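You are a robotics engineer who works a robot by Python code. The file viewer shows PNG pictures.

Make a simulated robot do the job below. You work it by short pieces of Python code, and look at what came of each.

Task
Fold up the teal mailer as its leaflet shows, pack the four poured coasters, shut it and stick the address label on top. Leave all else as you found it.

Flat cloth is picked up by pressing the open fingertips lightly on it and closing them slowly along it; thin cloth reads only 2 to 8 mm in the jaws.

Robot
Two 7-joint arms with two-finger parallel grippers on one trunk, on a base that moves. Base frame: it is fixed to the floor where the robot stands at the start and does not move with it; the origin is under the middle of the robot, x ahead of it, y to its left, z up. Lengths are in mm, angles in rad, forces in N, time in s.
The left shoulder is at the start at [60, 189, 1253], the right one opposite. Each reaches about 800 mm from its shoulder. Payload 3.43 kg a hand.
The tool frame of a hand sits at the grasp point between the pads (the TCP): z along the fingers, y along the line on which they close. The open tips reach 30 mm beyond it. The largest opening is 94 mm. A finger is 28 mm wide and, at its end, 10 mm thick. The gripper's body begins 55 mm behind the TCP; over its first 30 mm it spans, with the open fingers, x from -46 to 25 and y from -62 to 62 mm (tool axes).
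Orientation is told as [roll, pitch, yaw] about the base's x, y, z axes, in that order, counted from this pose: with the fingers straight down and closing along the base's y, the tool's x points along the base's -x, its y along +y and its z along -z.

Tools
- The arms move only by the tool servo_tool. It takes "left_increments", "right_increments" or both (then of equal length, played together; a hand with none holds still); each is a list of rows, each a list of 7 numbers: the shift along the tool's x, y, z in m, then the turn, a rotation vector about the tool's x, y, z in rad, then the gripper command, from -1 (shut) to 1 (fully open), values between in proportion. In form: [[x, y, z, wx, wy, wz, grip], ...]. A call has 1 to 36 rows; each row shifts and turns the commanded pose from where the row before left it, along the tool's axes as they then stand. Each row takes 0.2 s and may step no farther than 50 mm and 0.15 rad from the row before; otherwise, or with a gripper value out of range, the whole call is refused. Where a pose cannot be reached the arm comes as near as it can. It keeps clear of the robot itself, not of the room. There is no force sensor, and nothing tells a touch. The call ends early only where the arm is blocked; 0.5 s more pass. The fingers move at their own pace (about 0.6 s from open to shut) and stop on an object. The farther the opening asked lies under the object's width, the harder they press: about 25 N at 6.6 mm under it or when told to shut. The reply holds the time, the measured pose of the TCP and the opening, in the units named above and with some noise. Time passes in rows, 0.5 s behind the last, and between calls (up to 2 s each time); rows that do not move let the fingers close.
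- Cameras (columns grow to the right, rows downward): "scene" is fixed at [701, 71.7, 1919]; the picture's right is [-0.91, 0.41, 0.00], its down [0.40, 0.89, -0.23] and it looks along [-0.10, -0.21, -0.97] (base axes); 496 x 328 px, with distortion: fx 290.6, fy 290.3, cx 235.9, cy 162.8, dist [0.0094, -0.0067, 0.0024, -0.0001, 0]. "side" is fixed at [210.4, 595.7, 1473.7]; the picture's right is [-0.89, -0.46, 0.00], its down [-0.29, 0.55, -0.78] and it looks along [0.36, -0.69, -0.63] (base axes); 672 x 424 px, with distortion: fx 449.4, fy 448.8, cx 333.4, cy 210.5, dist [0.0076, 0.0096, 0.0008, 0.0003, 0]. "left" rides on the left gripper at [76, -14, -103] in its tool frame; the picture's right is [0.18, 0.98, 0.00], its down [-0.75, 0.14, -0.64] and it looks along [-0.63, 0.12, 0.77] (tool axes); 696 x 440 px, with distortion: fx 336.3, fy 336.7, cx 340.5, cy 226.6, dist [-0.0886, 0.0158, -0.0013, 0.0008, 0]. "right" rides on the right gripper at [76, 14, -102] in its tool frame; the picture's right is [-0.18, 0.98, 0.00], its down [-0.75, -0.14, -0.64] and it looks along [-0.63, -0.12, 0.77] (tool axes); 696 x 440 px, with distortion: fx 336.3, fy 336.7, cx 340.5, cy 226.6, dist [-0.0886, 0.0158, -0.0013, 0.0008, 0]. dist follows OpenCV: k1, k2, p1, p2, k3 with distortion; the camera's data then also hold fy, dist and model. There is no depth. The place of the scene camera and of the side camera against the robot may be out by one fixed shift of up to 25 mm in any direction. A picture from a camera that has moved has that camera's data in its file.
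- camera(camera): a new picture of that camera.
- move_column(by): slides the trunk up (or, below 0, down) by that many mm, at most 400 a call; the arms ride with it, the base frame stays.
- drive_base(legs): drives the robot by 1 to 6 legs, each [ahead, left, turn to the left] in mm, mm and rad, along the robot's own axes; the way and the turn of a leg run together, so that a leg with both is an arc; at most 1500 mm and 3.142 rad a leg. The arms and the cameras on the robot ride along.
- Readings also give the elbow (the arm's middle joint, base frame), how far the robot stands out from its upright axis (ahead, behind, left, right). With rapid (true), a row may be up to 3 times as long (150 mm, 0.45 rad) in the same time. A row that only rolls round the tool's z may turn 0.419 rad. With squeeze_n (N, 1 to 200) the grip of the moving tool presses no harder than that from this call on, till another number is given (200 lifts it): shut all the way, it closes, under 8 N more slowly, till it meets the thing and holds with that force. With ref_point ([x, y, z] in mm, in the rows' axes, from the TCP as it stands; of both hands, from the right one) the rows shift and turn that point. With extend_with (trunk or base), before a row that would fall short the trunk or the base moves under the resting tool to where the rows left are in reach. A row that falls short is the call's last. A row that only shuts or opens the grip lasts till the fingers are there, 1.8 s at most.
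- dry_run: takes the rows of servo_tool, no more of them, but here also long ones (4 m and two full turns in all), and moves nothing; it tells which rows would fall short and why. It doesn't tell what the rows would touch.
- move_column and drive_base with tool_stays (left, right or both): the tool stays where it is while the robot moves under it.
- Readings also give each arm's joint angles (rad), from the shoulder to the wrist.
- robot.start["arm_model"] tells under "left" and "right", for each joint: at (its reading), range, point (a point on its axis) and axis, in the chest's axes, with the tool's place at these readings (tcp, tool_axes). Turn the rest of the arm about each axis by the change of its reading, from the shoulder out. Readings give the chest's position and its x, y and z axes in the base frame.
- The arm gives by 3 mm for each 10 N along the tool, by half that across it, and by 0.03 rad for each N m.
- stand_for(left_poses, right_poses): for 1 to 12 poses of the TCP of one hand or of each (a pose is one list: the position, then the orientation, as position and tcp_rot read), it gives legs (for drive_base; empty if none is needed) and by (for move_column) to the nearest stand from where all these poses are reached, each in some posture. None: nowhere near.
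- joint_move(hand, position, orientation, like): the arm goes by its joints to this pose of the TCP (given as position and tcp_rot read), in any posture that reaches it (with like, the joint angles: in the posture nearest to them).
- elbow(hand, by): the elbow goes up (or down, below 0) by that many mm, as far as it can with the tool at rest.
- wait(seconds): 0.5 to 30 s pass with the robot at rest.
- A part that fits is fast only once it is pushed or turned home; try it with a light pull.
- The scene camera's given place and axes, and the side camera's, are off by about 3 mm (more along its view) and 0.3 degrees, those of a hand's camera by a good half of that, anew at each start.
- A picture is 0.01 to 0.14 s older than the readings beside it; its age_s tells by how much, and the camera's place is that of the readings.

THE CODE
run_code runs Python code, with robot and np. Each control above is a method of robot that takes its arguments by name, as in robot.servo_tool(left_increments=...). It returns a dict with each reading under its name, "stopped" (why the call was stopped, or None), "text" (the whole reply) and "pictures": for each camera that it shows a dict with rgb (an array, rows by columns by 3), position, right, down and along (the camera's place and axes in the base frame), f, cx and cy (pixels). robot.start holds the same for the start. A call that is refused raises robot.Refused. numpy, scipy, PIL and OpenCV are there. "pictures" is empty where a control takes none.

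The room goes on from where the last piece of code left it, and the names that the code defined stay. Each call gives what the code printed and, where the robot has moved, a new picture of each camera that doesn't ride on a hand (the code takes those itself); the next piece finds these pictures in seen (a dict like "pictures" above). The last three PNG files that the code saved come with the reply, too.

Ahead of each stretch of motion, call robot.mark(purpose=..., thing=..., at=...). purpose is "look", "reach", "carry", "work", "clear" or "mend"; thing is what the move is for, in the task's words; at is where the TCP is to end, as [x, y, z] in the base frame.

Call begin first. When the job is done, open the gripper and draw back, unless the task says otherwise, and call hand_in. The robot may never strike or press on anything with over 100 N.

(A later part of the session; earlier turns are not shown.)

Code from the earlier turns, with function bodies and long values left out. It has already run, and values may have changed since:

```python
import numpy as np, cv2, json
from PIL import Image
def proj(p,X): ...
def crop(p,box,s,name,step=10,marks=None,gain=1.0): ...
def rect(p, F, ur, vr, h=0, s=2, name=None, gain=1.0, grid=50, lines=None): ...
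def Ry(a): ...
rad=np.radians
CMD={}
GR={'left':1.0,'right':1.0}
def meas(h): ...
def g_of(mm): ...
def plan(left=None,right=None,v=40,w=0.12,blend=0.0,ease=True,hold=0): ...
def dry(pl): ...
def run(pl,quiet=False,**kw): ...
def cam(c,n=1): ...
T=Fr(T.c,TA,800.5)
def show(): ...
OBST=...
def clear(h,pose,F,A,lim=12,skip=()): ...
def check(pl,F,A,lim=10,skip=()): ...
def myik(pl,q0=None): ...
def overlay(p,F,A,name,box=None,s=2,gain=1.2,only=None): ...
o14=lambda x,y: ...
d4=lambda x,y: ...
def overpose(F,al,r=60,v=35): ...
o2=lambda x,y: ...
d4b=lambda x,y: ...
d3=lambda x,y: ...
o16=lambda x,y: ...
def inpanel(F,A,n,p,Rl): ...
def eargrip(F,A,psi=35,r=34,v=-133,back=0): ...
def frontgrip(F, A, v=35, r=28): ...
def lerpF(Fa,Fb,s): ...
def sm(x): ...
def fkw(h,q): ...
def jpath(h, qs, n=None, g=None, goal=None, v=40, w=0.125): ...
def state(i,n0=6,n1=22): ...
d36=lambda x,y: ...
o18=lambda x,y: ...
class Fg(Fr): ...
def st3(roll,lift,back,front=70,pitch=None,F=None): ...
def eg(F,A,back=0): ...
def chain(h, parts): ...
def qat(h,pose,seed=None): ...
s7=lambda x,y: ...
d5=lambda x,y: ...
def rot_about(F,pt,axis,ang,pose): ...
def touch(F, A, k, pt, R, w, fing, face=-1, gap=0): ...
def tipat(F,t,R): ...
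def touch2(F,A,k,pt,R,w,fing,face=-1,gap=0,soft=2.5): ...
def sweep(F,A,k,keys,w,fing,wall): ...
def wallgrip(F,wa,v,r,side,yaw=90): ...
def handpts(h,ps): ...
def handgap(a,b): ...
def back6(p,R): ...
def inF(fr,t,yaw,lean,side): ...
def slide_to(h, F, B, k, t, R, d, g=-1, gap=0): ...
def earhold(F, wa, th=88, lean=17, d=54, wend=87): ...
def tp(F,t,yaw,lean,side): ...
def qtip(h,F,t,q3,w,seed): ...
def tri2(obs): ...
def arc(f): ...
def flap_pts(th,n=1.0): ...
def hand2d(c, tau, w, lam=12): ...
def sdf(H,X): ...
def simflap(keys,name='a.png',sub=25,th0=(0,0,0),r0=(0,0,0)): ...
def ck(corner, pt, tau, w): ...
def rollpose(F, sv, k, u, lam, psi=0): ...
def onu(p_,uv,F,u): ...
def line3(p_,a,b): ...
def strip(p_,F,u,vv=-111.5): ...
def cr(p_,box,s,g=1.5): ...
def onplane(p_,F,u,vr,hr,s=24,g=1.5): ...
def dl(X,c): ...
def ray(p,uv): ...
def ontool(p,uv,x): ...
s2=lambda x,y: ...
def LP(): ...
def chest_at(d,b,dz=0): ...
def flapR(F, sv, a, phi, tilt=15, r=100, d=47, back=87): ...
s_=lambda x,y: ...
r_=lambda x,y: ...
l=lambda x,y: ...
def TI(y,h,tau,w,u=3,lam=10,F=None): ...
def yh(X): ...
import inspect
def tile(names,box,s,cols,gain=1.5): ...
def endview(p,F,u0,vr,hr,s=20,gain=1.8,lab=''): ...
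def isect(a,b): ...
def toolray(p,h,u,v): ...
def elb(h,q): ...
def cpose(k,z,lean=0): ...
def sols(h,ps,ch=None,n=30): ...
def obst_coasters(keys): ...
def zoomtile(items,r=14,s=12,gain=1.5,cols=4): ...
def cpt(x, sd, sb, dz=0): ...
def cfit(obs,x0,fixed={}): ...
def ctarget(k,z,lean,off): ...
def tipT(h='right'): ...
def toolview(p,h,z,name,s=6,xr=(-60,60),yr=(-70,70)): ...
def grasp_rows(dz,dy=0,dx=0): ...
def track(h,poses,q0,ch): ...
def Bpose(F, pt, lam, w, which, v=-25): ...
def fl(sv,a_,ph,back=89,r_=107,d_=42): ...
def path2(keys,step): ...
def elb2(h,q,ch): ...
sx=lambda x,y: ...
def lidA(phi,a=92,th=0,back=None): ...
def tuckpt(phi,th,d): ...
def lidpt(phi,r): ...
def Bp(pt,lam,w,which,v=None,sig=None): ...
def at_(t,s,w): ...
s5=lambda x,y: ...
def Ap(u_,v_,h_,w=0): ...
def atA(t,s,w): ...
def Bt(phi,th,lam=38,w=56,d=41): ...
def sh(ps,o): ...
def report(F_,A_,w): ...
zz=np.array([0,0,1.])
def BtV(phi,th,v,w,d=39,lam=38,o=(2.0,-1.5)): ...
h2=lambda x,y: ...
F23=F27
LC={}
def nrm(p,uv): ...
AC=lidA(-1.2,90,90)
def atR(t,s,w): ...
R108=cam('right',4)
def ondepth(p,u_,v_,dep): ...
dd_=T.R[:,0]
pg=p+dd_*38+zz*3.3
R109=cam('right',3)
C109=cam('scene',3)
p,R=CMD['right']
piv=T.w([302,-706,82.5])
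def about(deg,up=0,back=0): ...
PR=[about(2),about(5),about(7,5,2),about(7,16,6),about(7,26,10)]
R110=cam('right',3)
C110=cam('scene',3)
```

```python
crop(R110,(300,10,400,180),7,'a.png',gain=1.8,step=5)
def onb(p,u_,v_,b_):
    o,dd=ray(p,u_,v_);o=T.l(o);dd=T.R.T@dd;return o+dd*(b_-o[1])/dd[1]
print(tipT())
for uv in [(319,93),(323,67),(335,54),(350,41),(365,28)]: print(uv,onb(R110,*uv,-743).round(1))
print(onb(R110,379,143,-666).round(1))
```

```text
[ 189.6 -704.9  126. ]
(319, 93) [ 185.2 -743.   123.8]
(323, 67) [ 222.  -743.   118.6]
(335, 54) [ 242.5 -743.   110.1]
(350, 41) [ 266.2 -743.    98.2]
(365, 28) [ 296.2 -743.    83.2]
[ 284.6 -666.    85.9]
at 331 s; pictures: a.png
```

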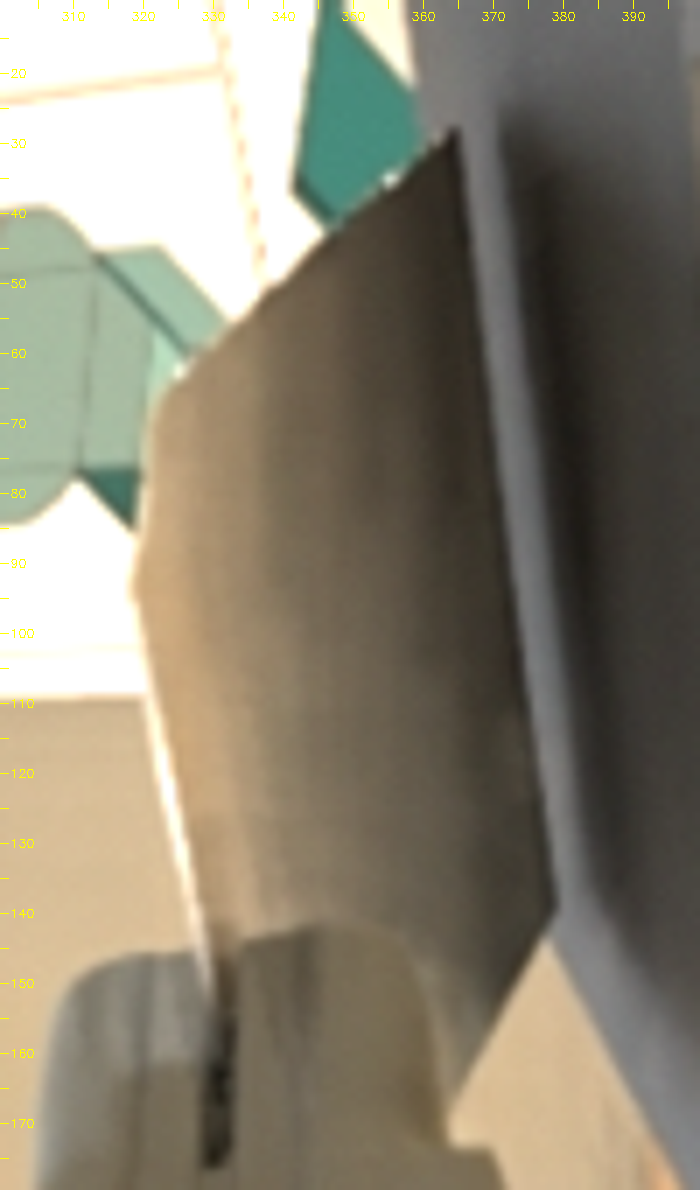

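```python
OBST.pop('label',None);VL=-19
hovL=tp(F23,[-38,VL,125],90,82,0)
wp=[(*tp(T,[172,-690,142],91,82,0),-1,22),(*tp(F23,[-34,VL-45,142],90,82,0),-1,36),(*hovL,-1,22)]
pl=plan(right=wp,blend=0.9)
for ps in pl['right']: print(np.round(T.l(ps[0]+ps[1][:,2]*29.5)).tolist(),end=' ')
endL=[(*tp(F23,[-43.3,VL,85],90,70,0),-1),(*tp(F23,[-85,VL,92],90,70,0),-1)]
print();check(pl,F23,AC,14);myik(pl);rr=dry({'right':pl['right']+endL});print([clear('right',ps,F23,AC,14) for ps in endL],handgap((*meas('left'),GR['left']),endL[1]))
if 'every row is in reach' in rr['text']:
    robot.mark(purpose='carry',thing='address label',at=endL[0][0].tolist())
    r=run(pl);print(F23.l(T.w(tipT())))
    R111=cam('right',3)
    overlay(R111,F23,AC,'a.png',s=2,only=['lid','front','oL','oR','back'],gain=1.3)
    C111=cam('scene',3);crop(C111,(220,110,320,205),10,'b.png',gain=1.1)
```

```text
[183.0, -700.0, 131.0] [170.0, -681.0, 140.0] [156.0, -652.0, 142.0] [143.0, -618.0, 143.0] [129.0, -585.0, 143.0] [116.0, -553.0, 143.0] [109.0, -528.0, 138.0] [105.0, -508.0, 131.0] [104.0, -498.0, 127.0] 
right min [-0.62, 1.0, 0.83, 1.27, -0.09, -1.61, -1.6] max [0.1, 1.09, 0.93, 1.4, 0.54, -1.48, -1.51] end [-0.62, 1.08, 0.89, 1.31, 0.54, -1.55, -1.51] maxstep 0.12 bad []
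11 rows; dry: every row is in reach
[{'f+/front': 8.7, 'f+/lid': 3.7, 'f+/tuck': 11.0, 'f-/lid': 13.0}, {'f+/front': 11.0}] 119.5
left err [-3.6  0.2  1.4] [ 5.8 -2.7 -0.7] open 60.2 q [0.41, 0.88, 1.0, 1.81, -0.67, -1.61, -0.35]
right err [1.9 0.1 0.6] [-2.8  1.6  1. ] open 0.3 q [-0.62, 1.09, 0.89, 1.3, 0.53, -1.55, -1.52]
[-36.1 -18.6 125.6]
at 334 s; pictures: scene, side, a.png, b.png
```

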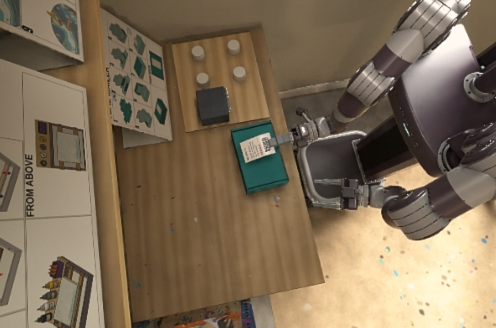

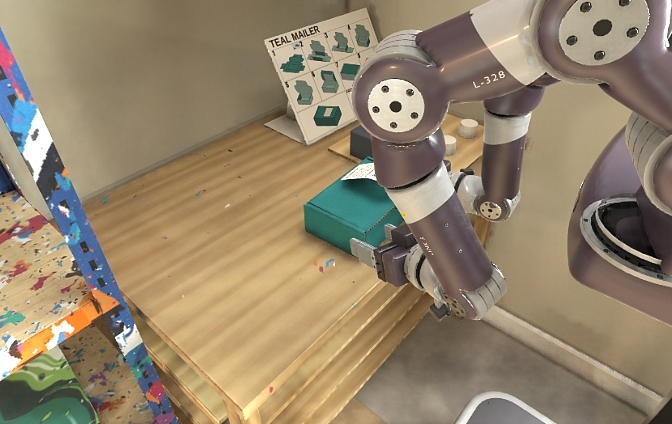

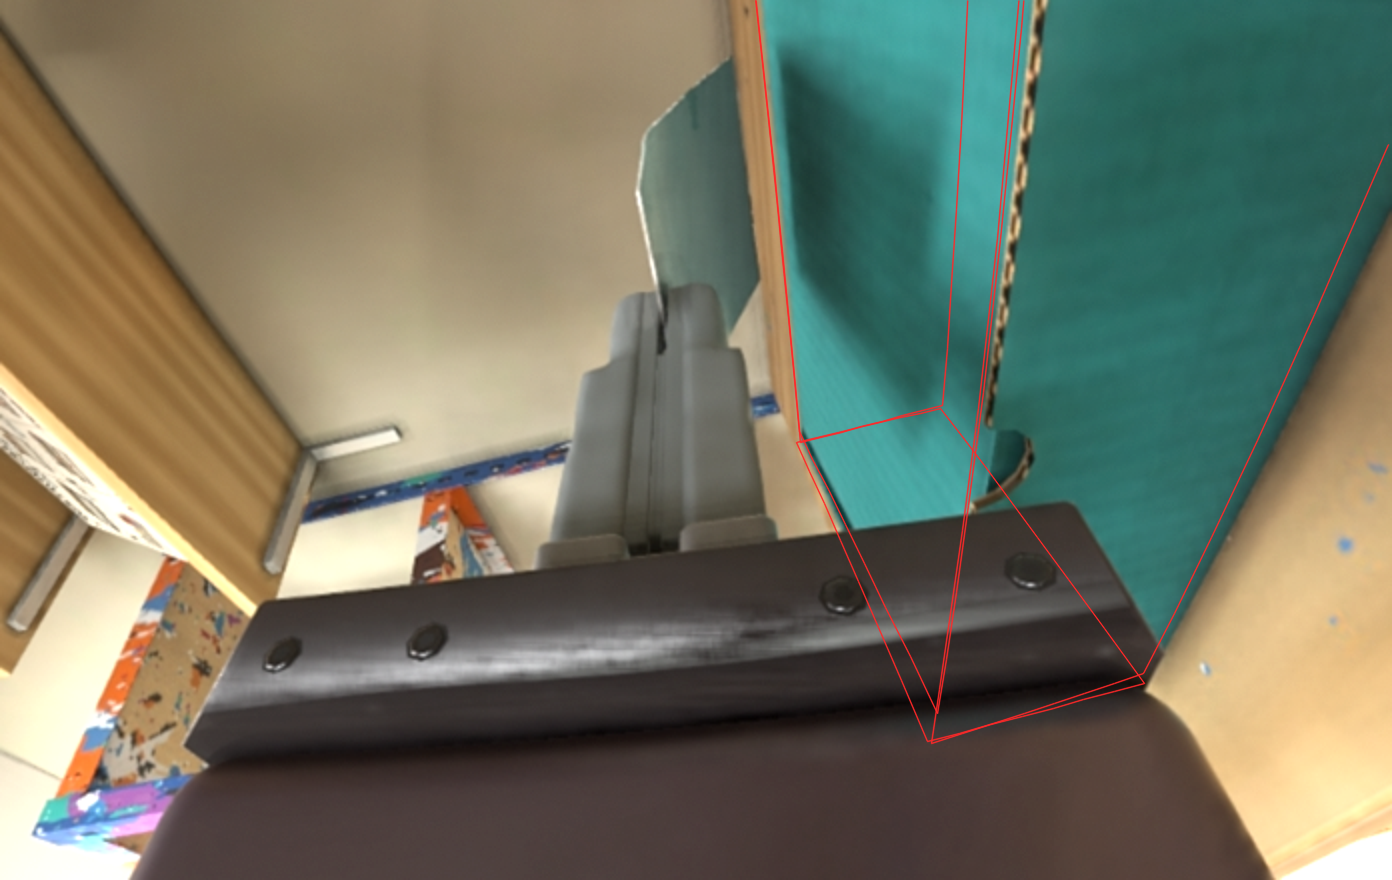

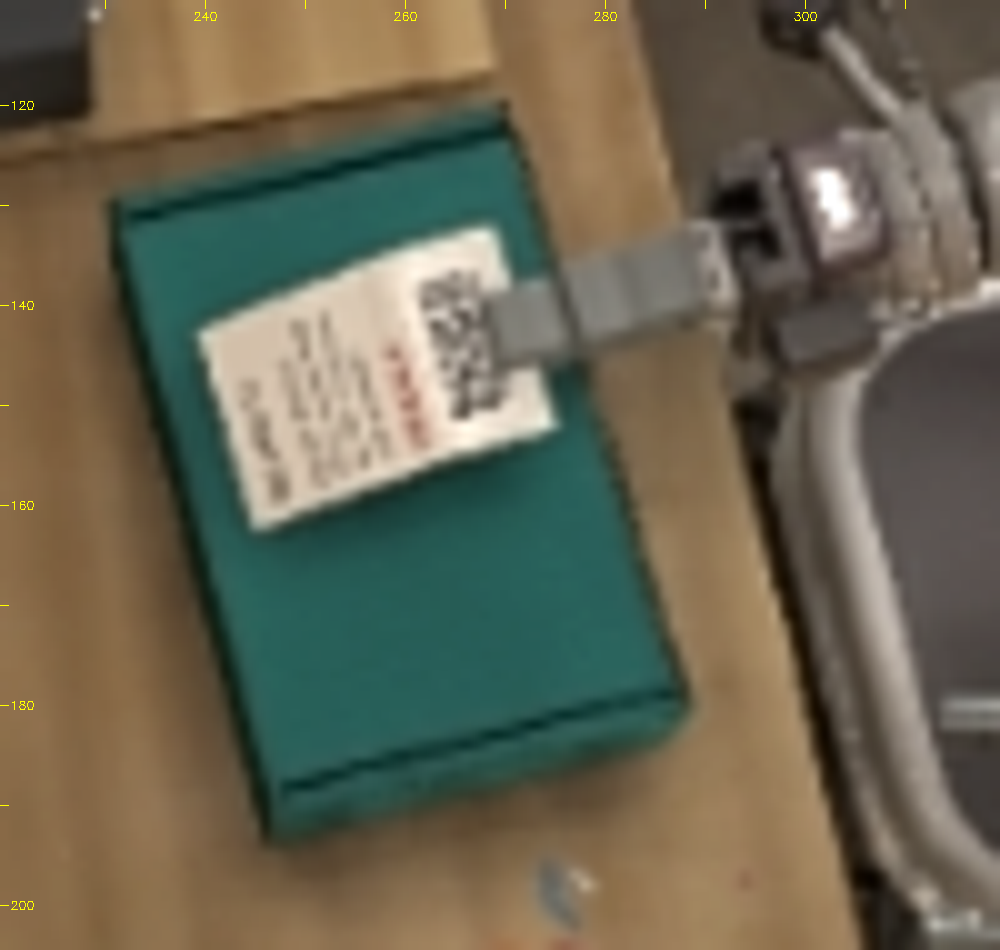

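```python
R112=cam('right',3);C112=cam('scene',4);S112=cam('side',3)
crop(R112,(0,0,696,440),1.6,'a.png',step=0,gain=1.2)
rect(C112,F23,(-200,120),(-170,150),h=73,s=2.5,name='b.png',gain=1.2)
crop(S112,(0,0,672,424),1.6,'c.png',step=0,gain=1.2)
print(F23.l(meas('right')[0]+meas('right')[1][:,2]*29.5))
```

```text
[-36.1 -18.6 125.6]
at 334 s; pictures: a.png, b.png, c.png
```

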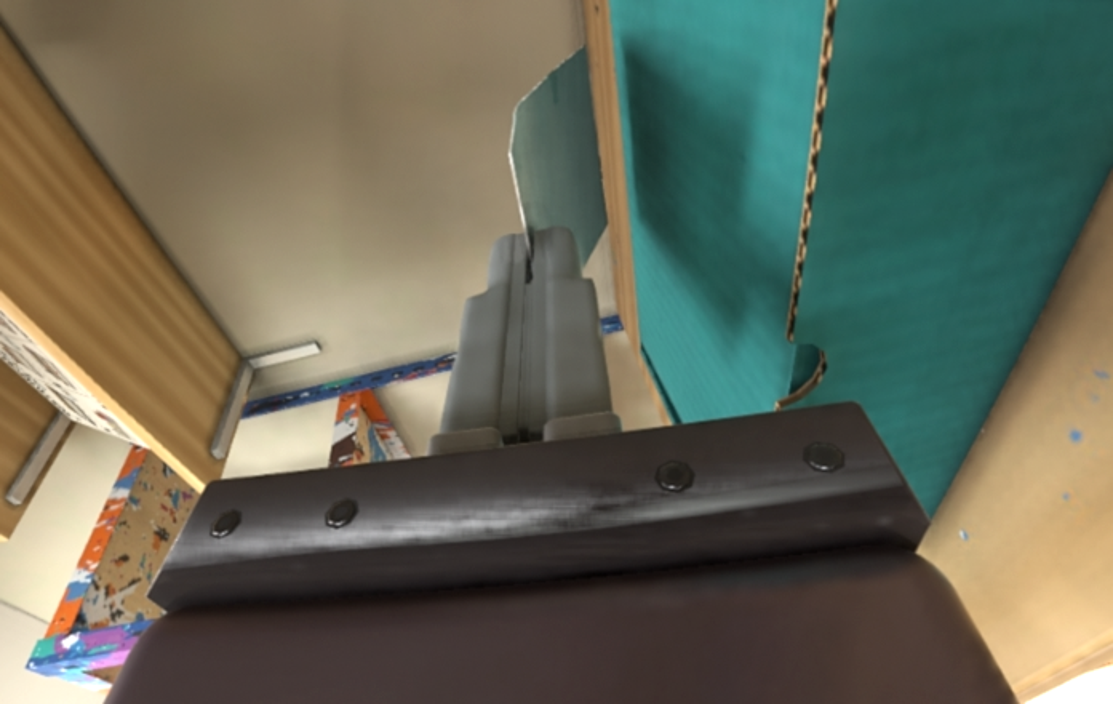

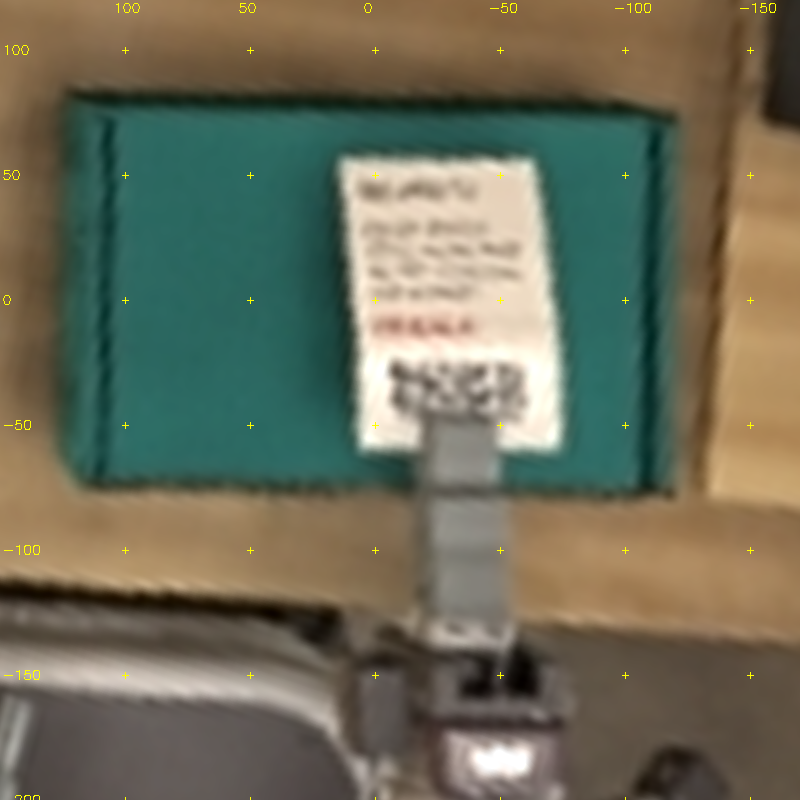

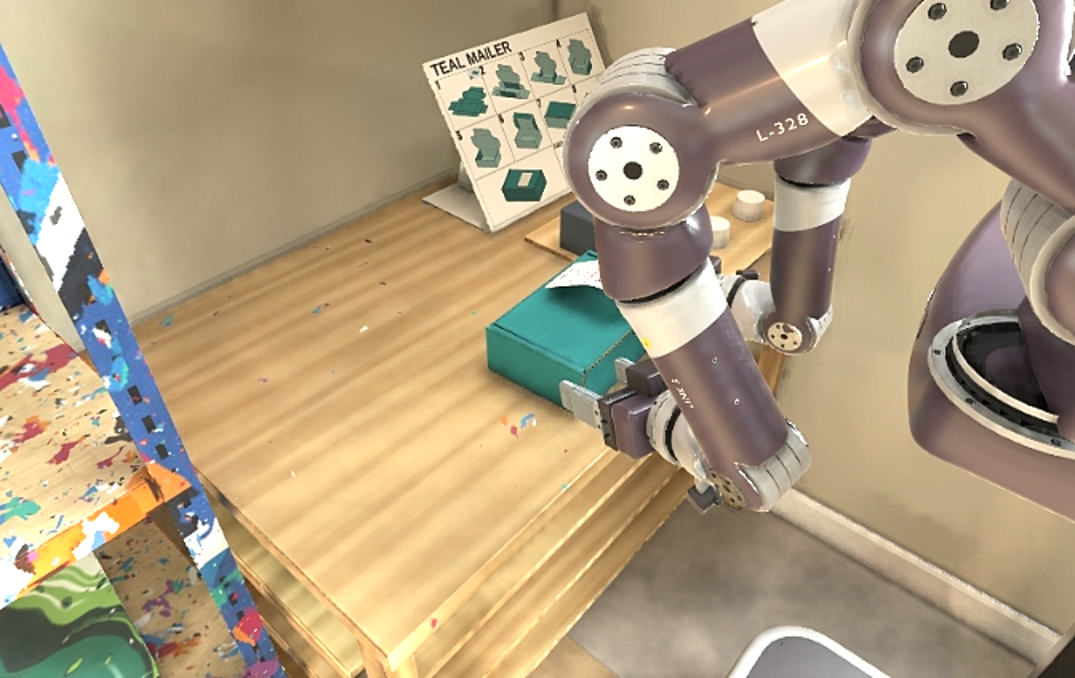

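```python
VL=-19
w1=tp(F23,[-40,VL,110],90,82,0); w2=tp(F23,[-44,VL,95],90,77,0); w3=tp(F23,[-45.3,VL,86],90,70,0)
pl=plan(right=[(*w1,-1,6),(*w2,-1,5),(*w3,-1,4)],blend=4)
check(pl,F23,AC,lim=6)
r=dry(pl)
if 'every row is in reach' in r['text']:
    robot.mark(purpose='carry',thing='address label',at=w3[0].round().tolist())
    run(pl)
    print(F23.l(meas('right')[0]+meas('right')[1][:,2]*29.5))
    R113=cam('right',3);C113=cam('scene',4);S113=cam('side',3)
    crop(R113,(150,0,600,300),2.4,'a.png',step=0,gain=1.2)
    rect(C113,F23,(-200,120),(-170,150),h=73,s=2.5,name='b.png',gain=1.2)
    crop(S113,(280,120,460,280),5,'c.png',step=0,gain=1.1)
```

```text
right 7 {'f+/lid': 4.7}
8 rows; dry: every row is in reach
left err [-3.4  0.3  1.3] [ 5.2 -2.3 -2.5] open 60.2 q [0.41, 0.88, 1.0, 1.81, -0.67, -1.61, -0.35]
right err [ 0.  -0.3  0.1] [ 0.1  0.7 -0. ] open 0.3 q [-0.61, 1.07, 0.87, 1.34, 0.51, -1.34, -1.51]
[-45.2 -19.3  86.1]
at 336 s; pictures: scene, side, a.png, b.png, c.png
```

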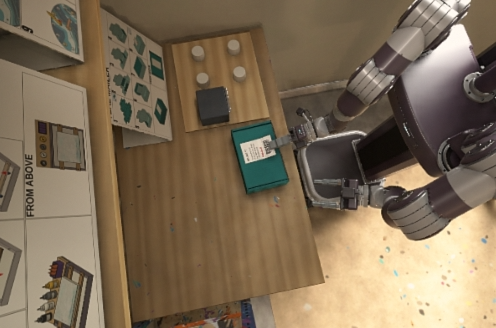

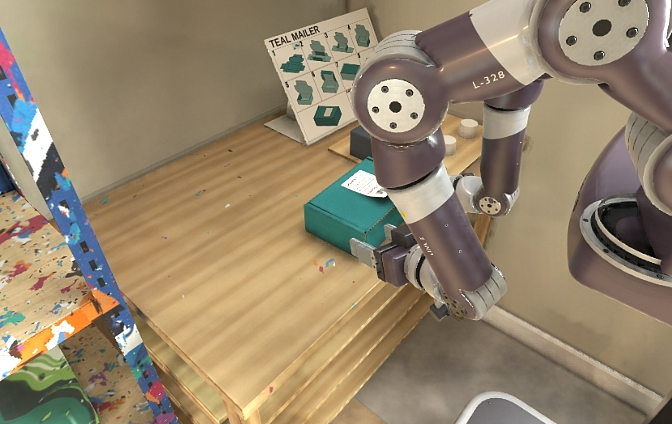

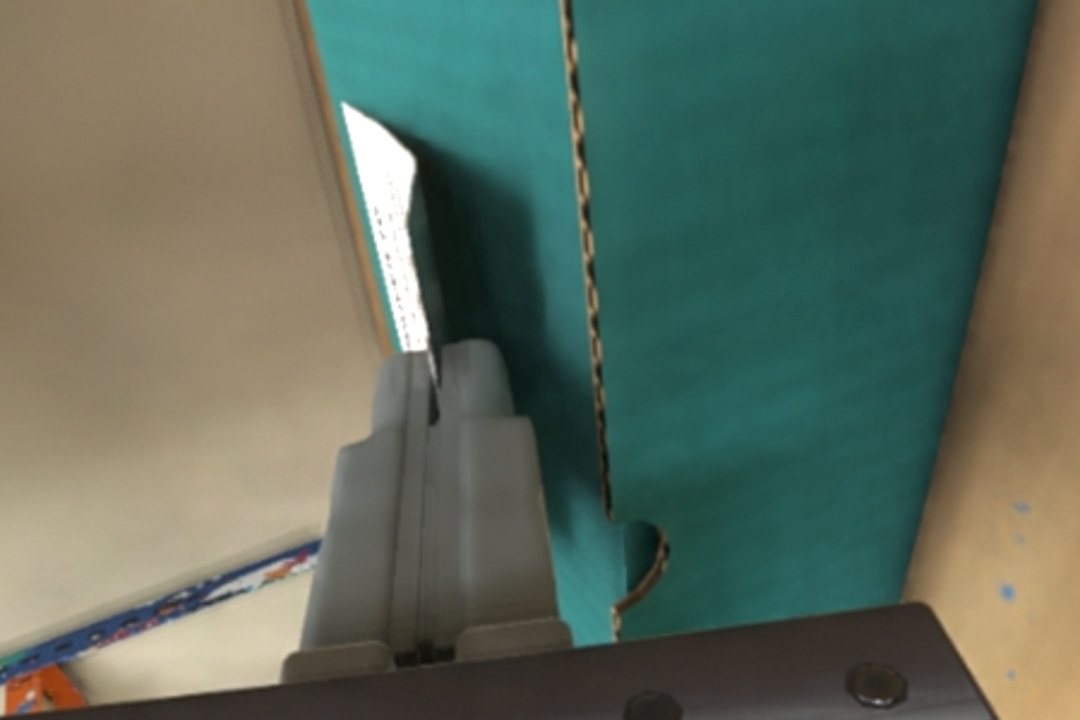

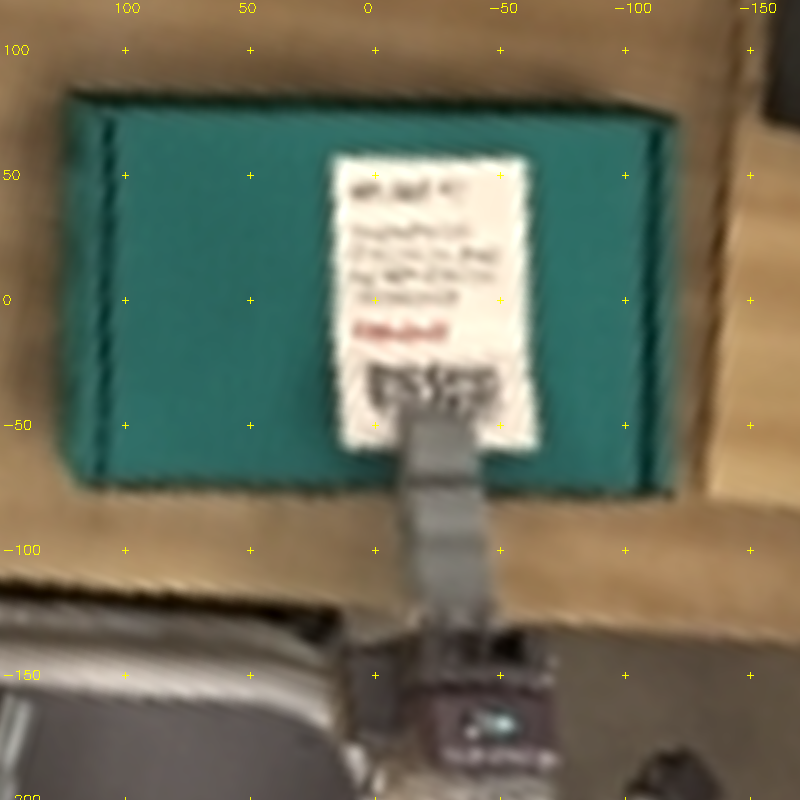

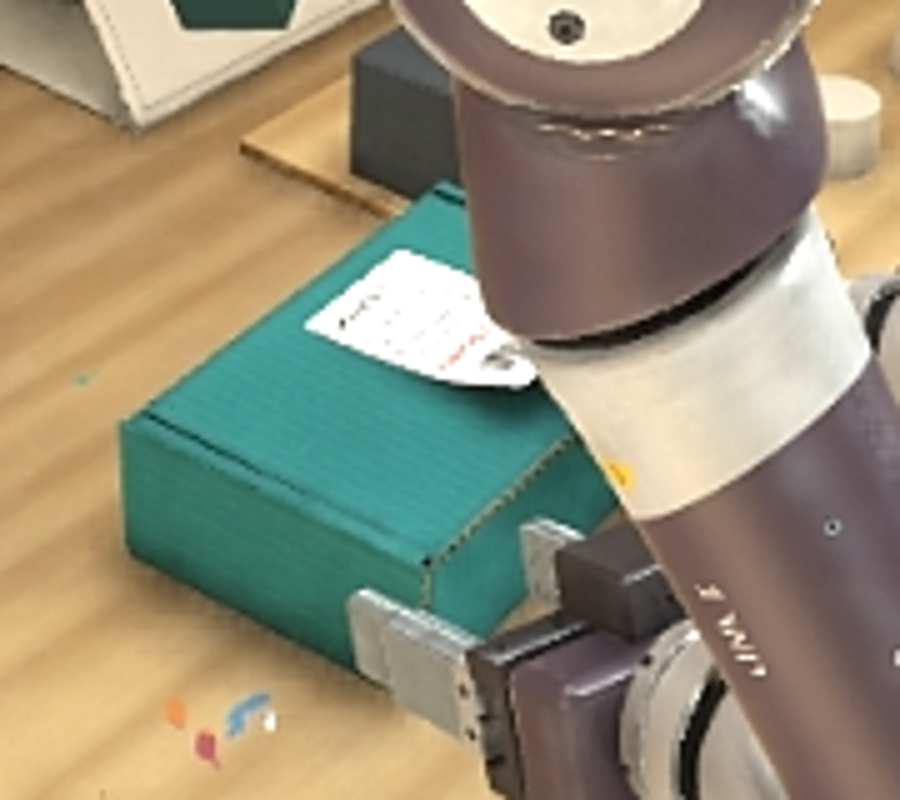

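```python
g8=g_of(9)
w1=tp(F23,[-44.3,VL,89],90,70,0); w2=tp(F23,[-52,VL,89.5],90,70,0); w3=tp(F23,[-72,VL,92],90,70,0)
rows=[(*w1,g8),(*w1,g8)]
for s in (0.1,0.28,0.52,0.78,1.0):
    rows.append((w1[0]+(w3[0]-w1[0])*s,w1[1],g8))
pl={'right':rows}
check(pl,F23,AC,lim=5)
r=dry(pl)
if 'every row is in reach' in r['text']:
    robot.mark(purpose='clear',thing='address label',at=w3[0].round().tolist())
    run(pl)
    print(F23.l(meas('right')[0]+meas('right')[1][:,2]*29.5))
    R114=cam('right',3);C114=cam('scene',4);S114=cam('side',3)
    crop(R114,(150,0,600,300),2.4,'a.png',step=0,gain=1.2)
    rect(C114,F23,(-200,120),(-170,150),h=73,s=2.5,name='b.png',gain=1.2)
    crop(S114,(280,120,460,280),5,'c.png',step=0,gain=1.1)
```

```text
right 0 {'f+/lid': 3.5}
right 1 {'f+/lid': 3.5}
right 2 {'f+/lid': 3.9}
right 3 {'f+/lid': 4.5}
7 rows; dry: every row is in reach
left err [-3.6  0.4  1.4] [ 5.2 -2.3 -2.5] open 60.2 q [0.41, 0.88, 1.0, 1.81, -0.67, -1.61, -0.35]
right err [1.6 1.6 1.5] [ 2.2  1.4 -0. ] open 8.7 q [-0.66, 1.02, 0.92, 1.4, 0.56, -1.39, -1.47]
[-70.7 -17.2  93.5]
at 338 s; pictures: scene, side, a.png, b.png, c.png
```

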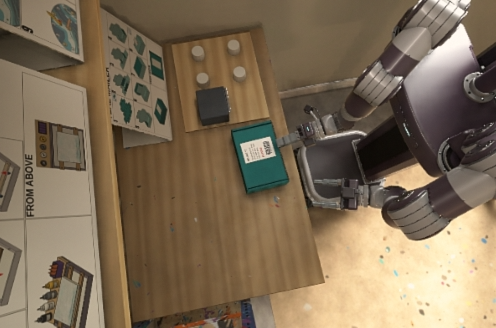

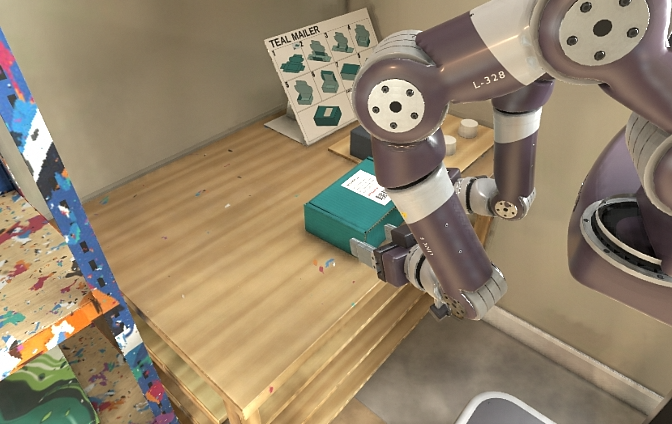

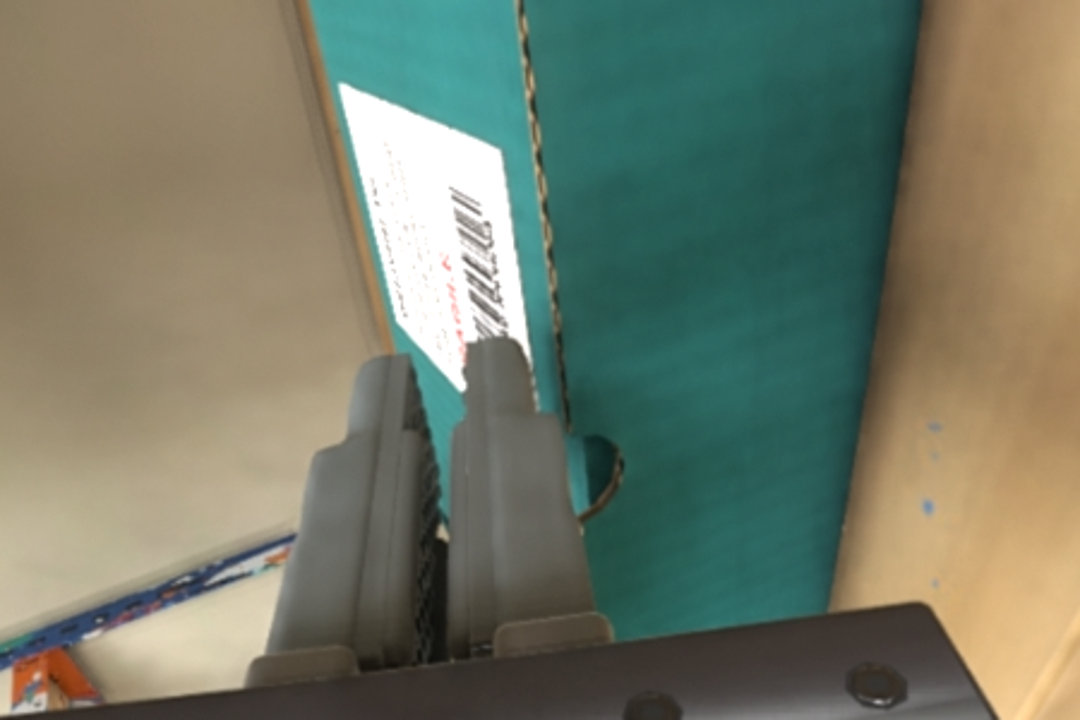

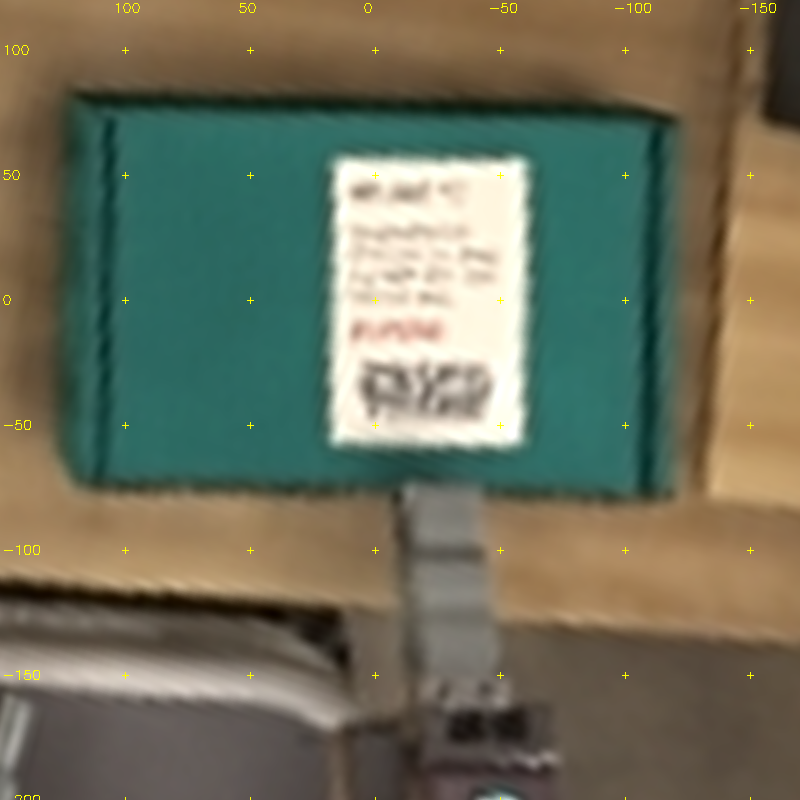

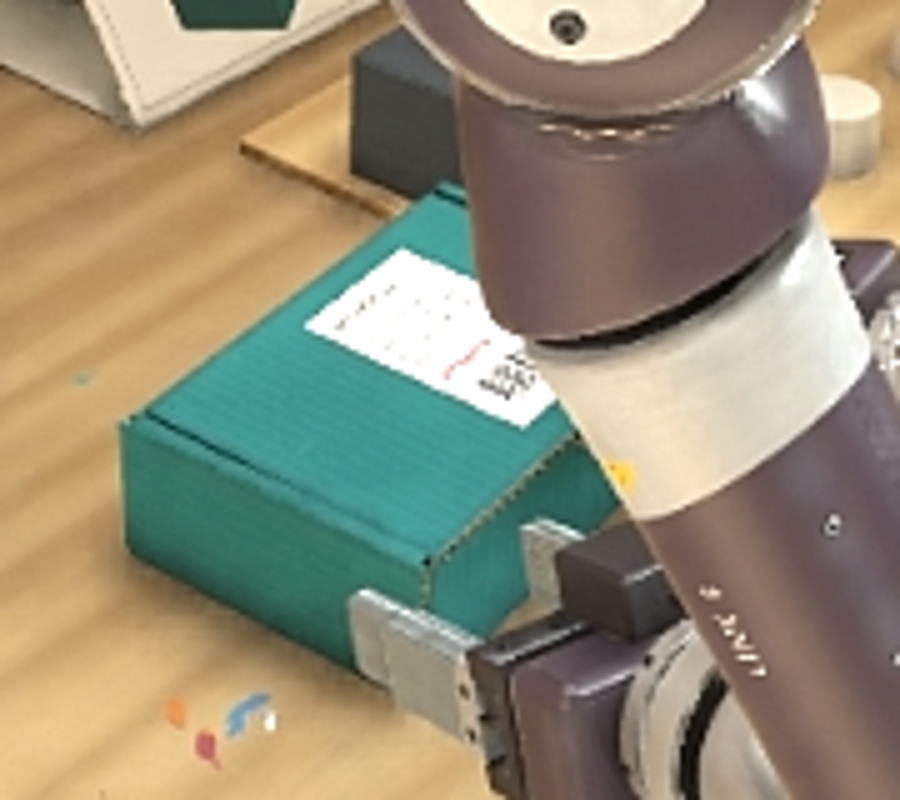

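```python
def tipF(h='right'):
    P_,R_=meas(h);return F23.l(P_+R_[:,2]*29.5)
VP=-20;LN=52
w1=tp(F23,[-30,VP,99],90,62,0); w2=tp(F23,[43,VP,97],90,LN,0); w3=tp(F23,[44,VP,84],90,LN,0); w4=tp(F23,[44,VP,78.5],90,LN,0)
pl=plan(right=[(*w1,-1,22),(*w2,-1,22),(*w3,-1,6),(*w4,-1,3)],blend=8,hold=2)
check(pl,F23,AC,lim=5)
r=dry(pl)
if 'every row is in reach' in r['text']:
    robot.mark(purpose='work',thing='address label',at=w4[0].round().tolist())
    run(pl)
    print(tipF())
    R115=cam('right',3);C115=cam('scene',4);S115=cam('side',3)
    crop(R115,(150,0,600,300),2.4,'a.png',step=0,gain=1.0)
    rect(C115,F23,(-200,120),(-170,150),h=73,s=2.5,name='b.png',gain=1.2)
    crop(S115,(280,120,460,280),5,'c.png',step=0,gain=1.1)
```

```text
right 8 {'f+/lid': 1.9}
right 9 {'f+/lid': -0.1}
right 10 {'f+/lid': 0.0, 'f-/lid': 4.7}
right 11 {'f+/lid': 0.0, 'f-/lid': 4.7}
right 12 {'f+/lid': 0.0, 'f-/lid': 4.7}
13 rows; dry: every row is in reach
left err [-3.5  0.4  1.5] [ 4.8 -4.4 -0.7] open 60.2 q [0.41, 0.88, 1.0, 1.81, -0.67, -1.61, -0.35]
right err [2.4 0.6 2.4] [-1.7 -4.2 -2. ] open 0.0 q [-0.45, 1.06, 0.6, 1.26, 0.46, -0.71, -1.71]
[ 46.3 -19.1  81. ]
at 341 s; pictures: scene, side, a.png, b.png, c.png
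```

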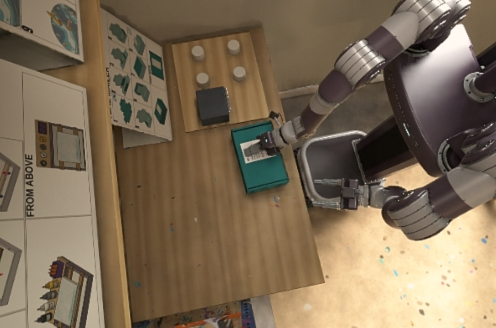

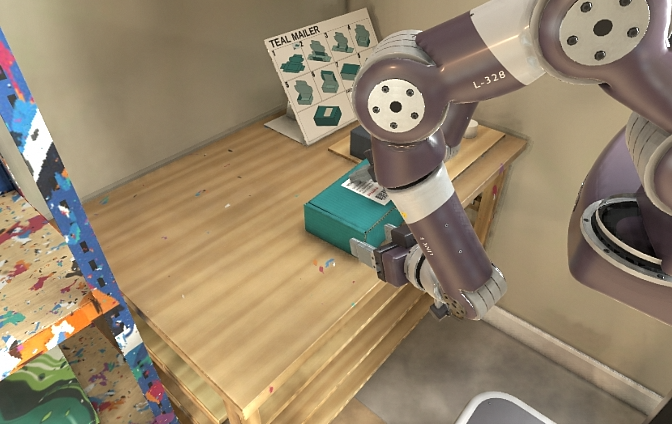

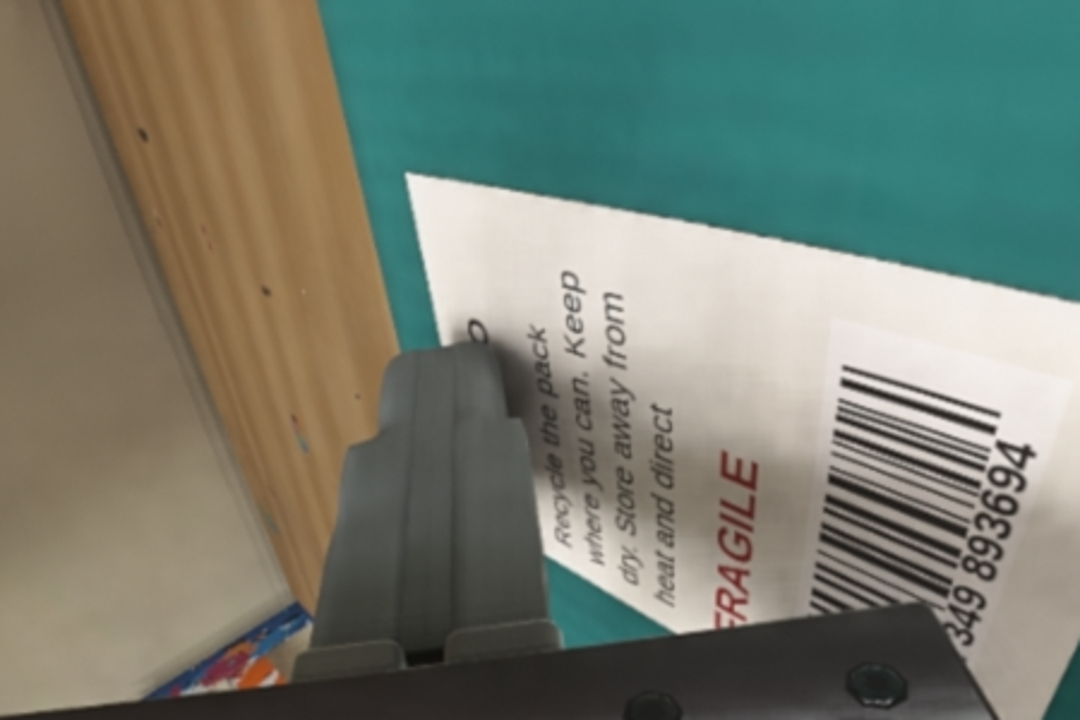

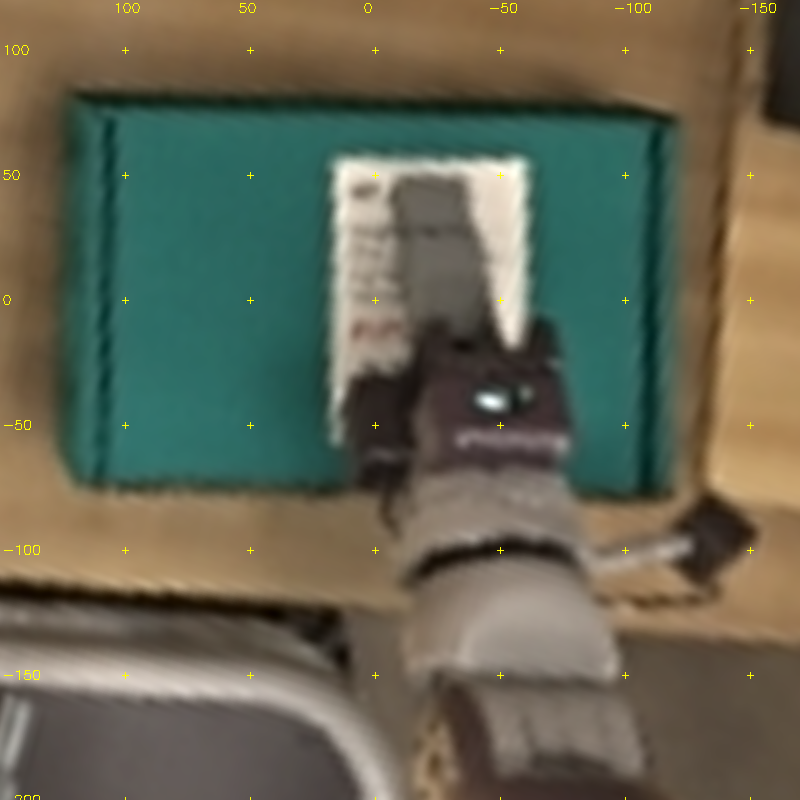

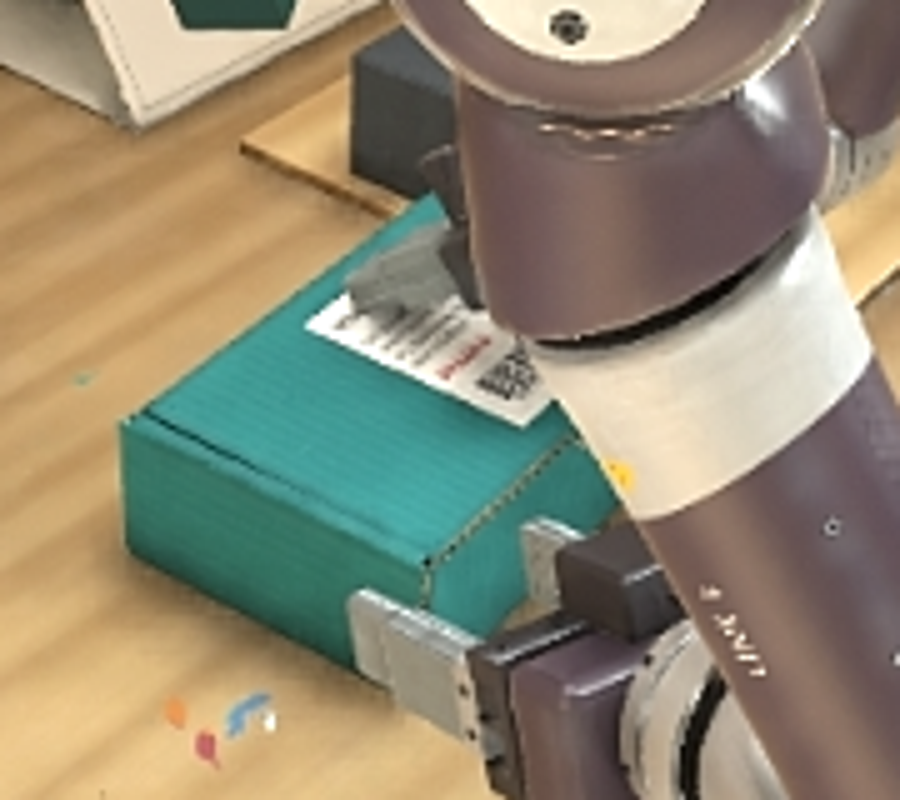

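```python
t0=np.mean([tipF() for _ in range(1)],0)
w=tp(F23,[44,VP,75.5],90,LN,0)
pl={'right':[((CMD['right'][0]+w[0])/2,w[1],-1),(*w,-1),(*w,-1)]}
robot.mark(purpose='work',thing='address label',at=w[0].round().tolist())
run(pl)
print(t0,tipF())
R116=cam('right',3);C116=cam('scene',4);S116=cam('side',3)
crop(R116,(150,0,600,300),2.4,'a.png',step=0,gain=1.0)
crop(S116,(280,120,460,280),5,'c.png',step=0,gain=1.1)
```

```text
left err [-3.9  0.8  1.6] [ 4.8 -4.4 -0.7] open 60.2 q [0.41, 0.88, 1.0, 1.8, -0.67, -1.61, -0.35]
right err [2.4 0.6 5. ] [-0.3 -8.5 -1. ] open 0.0 q [-0.44, 1.06, 0.6, 1.25, 0.46, -0.71, -1.7]
[ 46.3 -19.1  81. ] [ 46.4 -19.1  80.7]
at 341 s; pictures: scene, side, a.png, c.png
```

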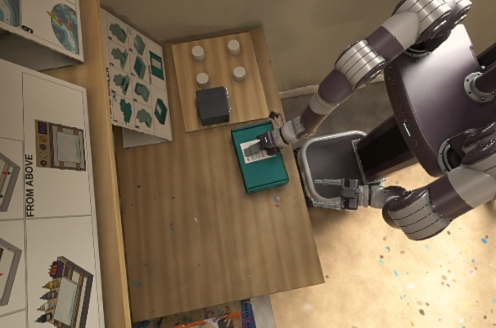

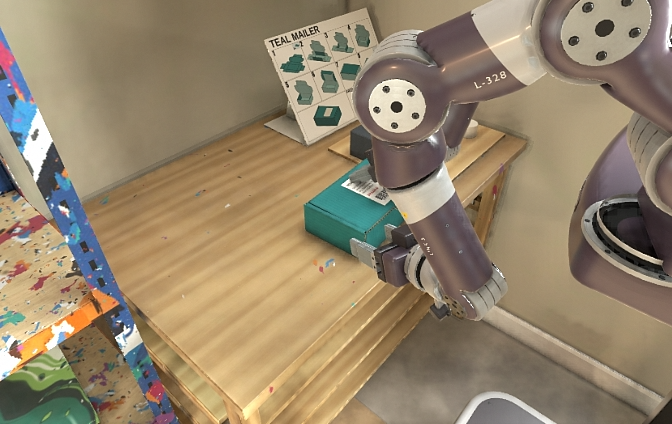

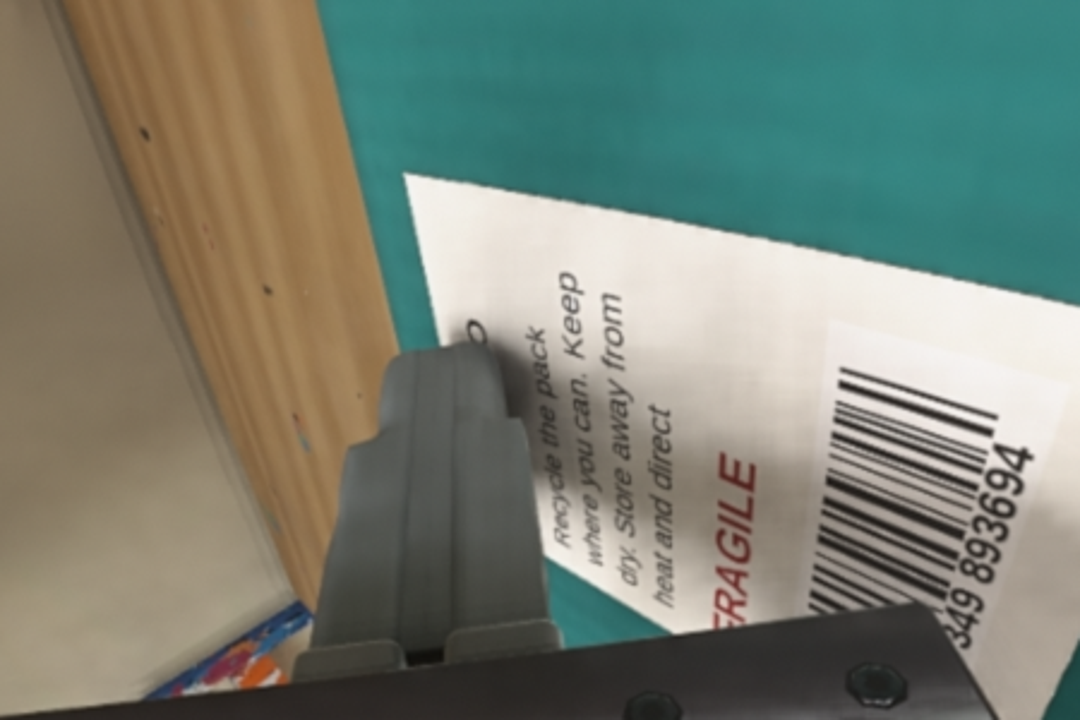

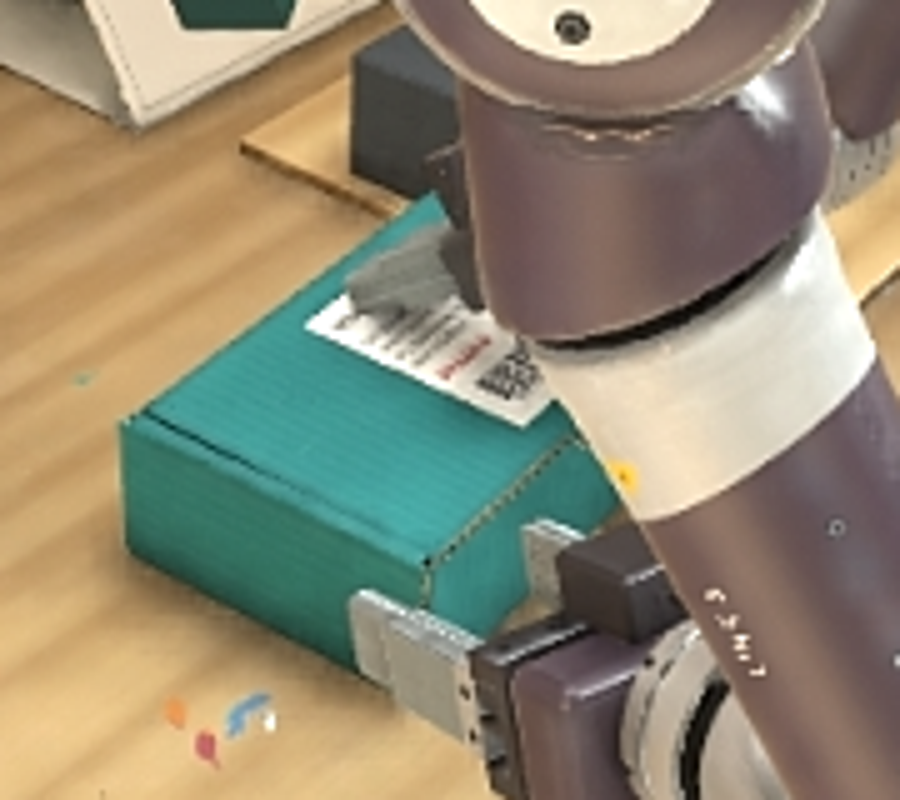

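```python
def dab(u,v,hc,lift=87,hold=2):
    p0=F23.l(CMD['right'][0]+CMD['right'][1][:,2]*29.5)
    pts=[[p0[0],p0[1],(p0[2]+lift)/2+1],[p0[0]+0.12*(u-p0[0]),p0[1]+0.12*(v-p0[1]),lift+2],[(p0[0]+u)/2,(p0[1]+v)/2,lift+4],[p0[0]+0.9*(u-p0[0]),p0[1]+0.9*(v-p0[1]),lift+2],[u,v,83.5],[u,v,79],[u,v,hc]]+[[u,v,hc]]*hold
    return {'right':[(*tp(F23,t,90,LN,0),-1) for t in pts]}
pl=dab(5,VP,75.2)
r=dry(pl)
if 'every row is in reach' in r['text']:
    robot.mark(purpose='work',thing='address label',at=pl['right'][-1][0].round().tolist())
    run(pl)
    print(tipF())
    R117=cam('right',3);C117=cam('scene',4);S117=cam('side',3)
    crop(R117,(150,0,600,300),2.4,'a.png',step=0,gain=1.0)
    rect(C117,F23,(-200,120),(-170,150),h=73,s=2.5,name='b.png',gain=1.2)
    crop(S117,(280,120,460,280),5,'c.png',step=0,gain=1.1)
```

```text
9 rows; dry: every row is in reach
left err [-3.6  0.4  1.6] [ 5.6 -3.7 -1.7] open 60.2 q [0.41, 0.88, 1.0, 1.8, -0.67, -1.61, -0.35]
right err [-0.3  2.4  3.8] [ 1.3 -4.7 -1. ] open 0.0 q [-0.49, 0.99, 0.69, 1.36, 0.46, -0.82, -1.64]
[  4.4 -17.7  79.1]
at 343 s; pictures: scene, side, a.png, b.png, c.png
```

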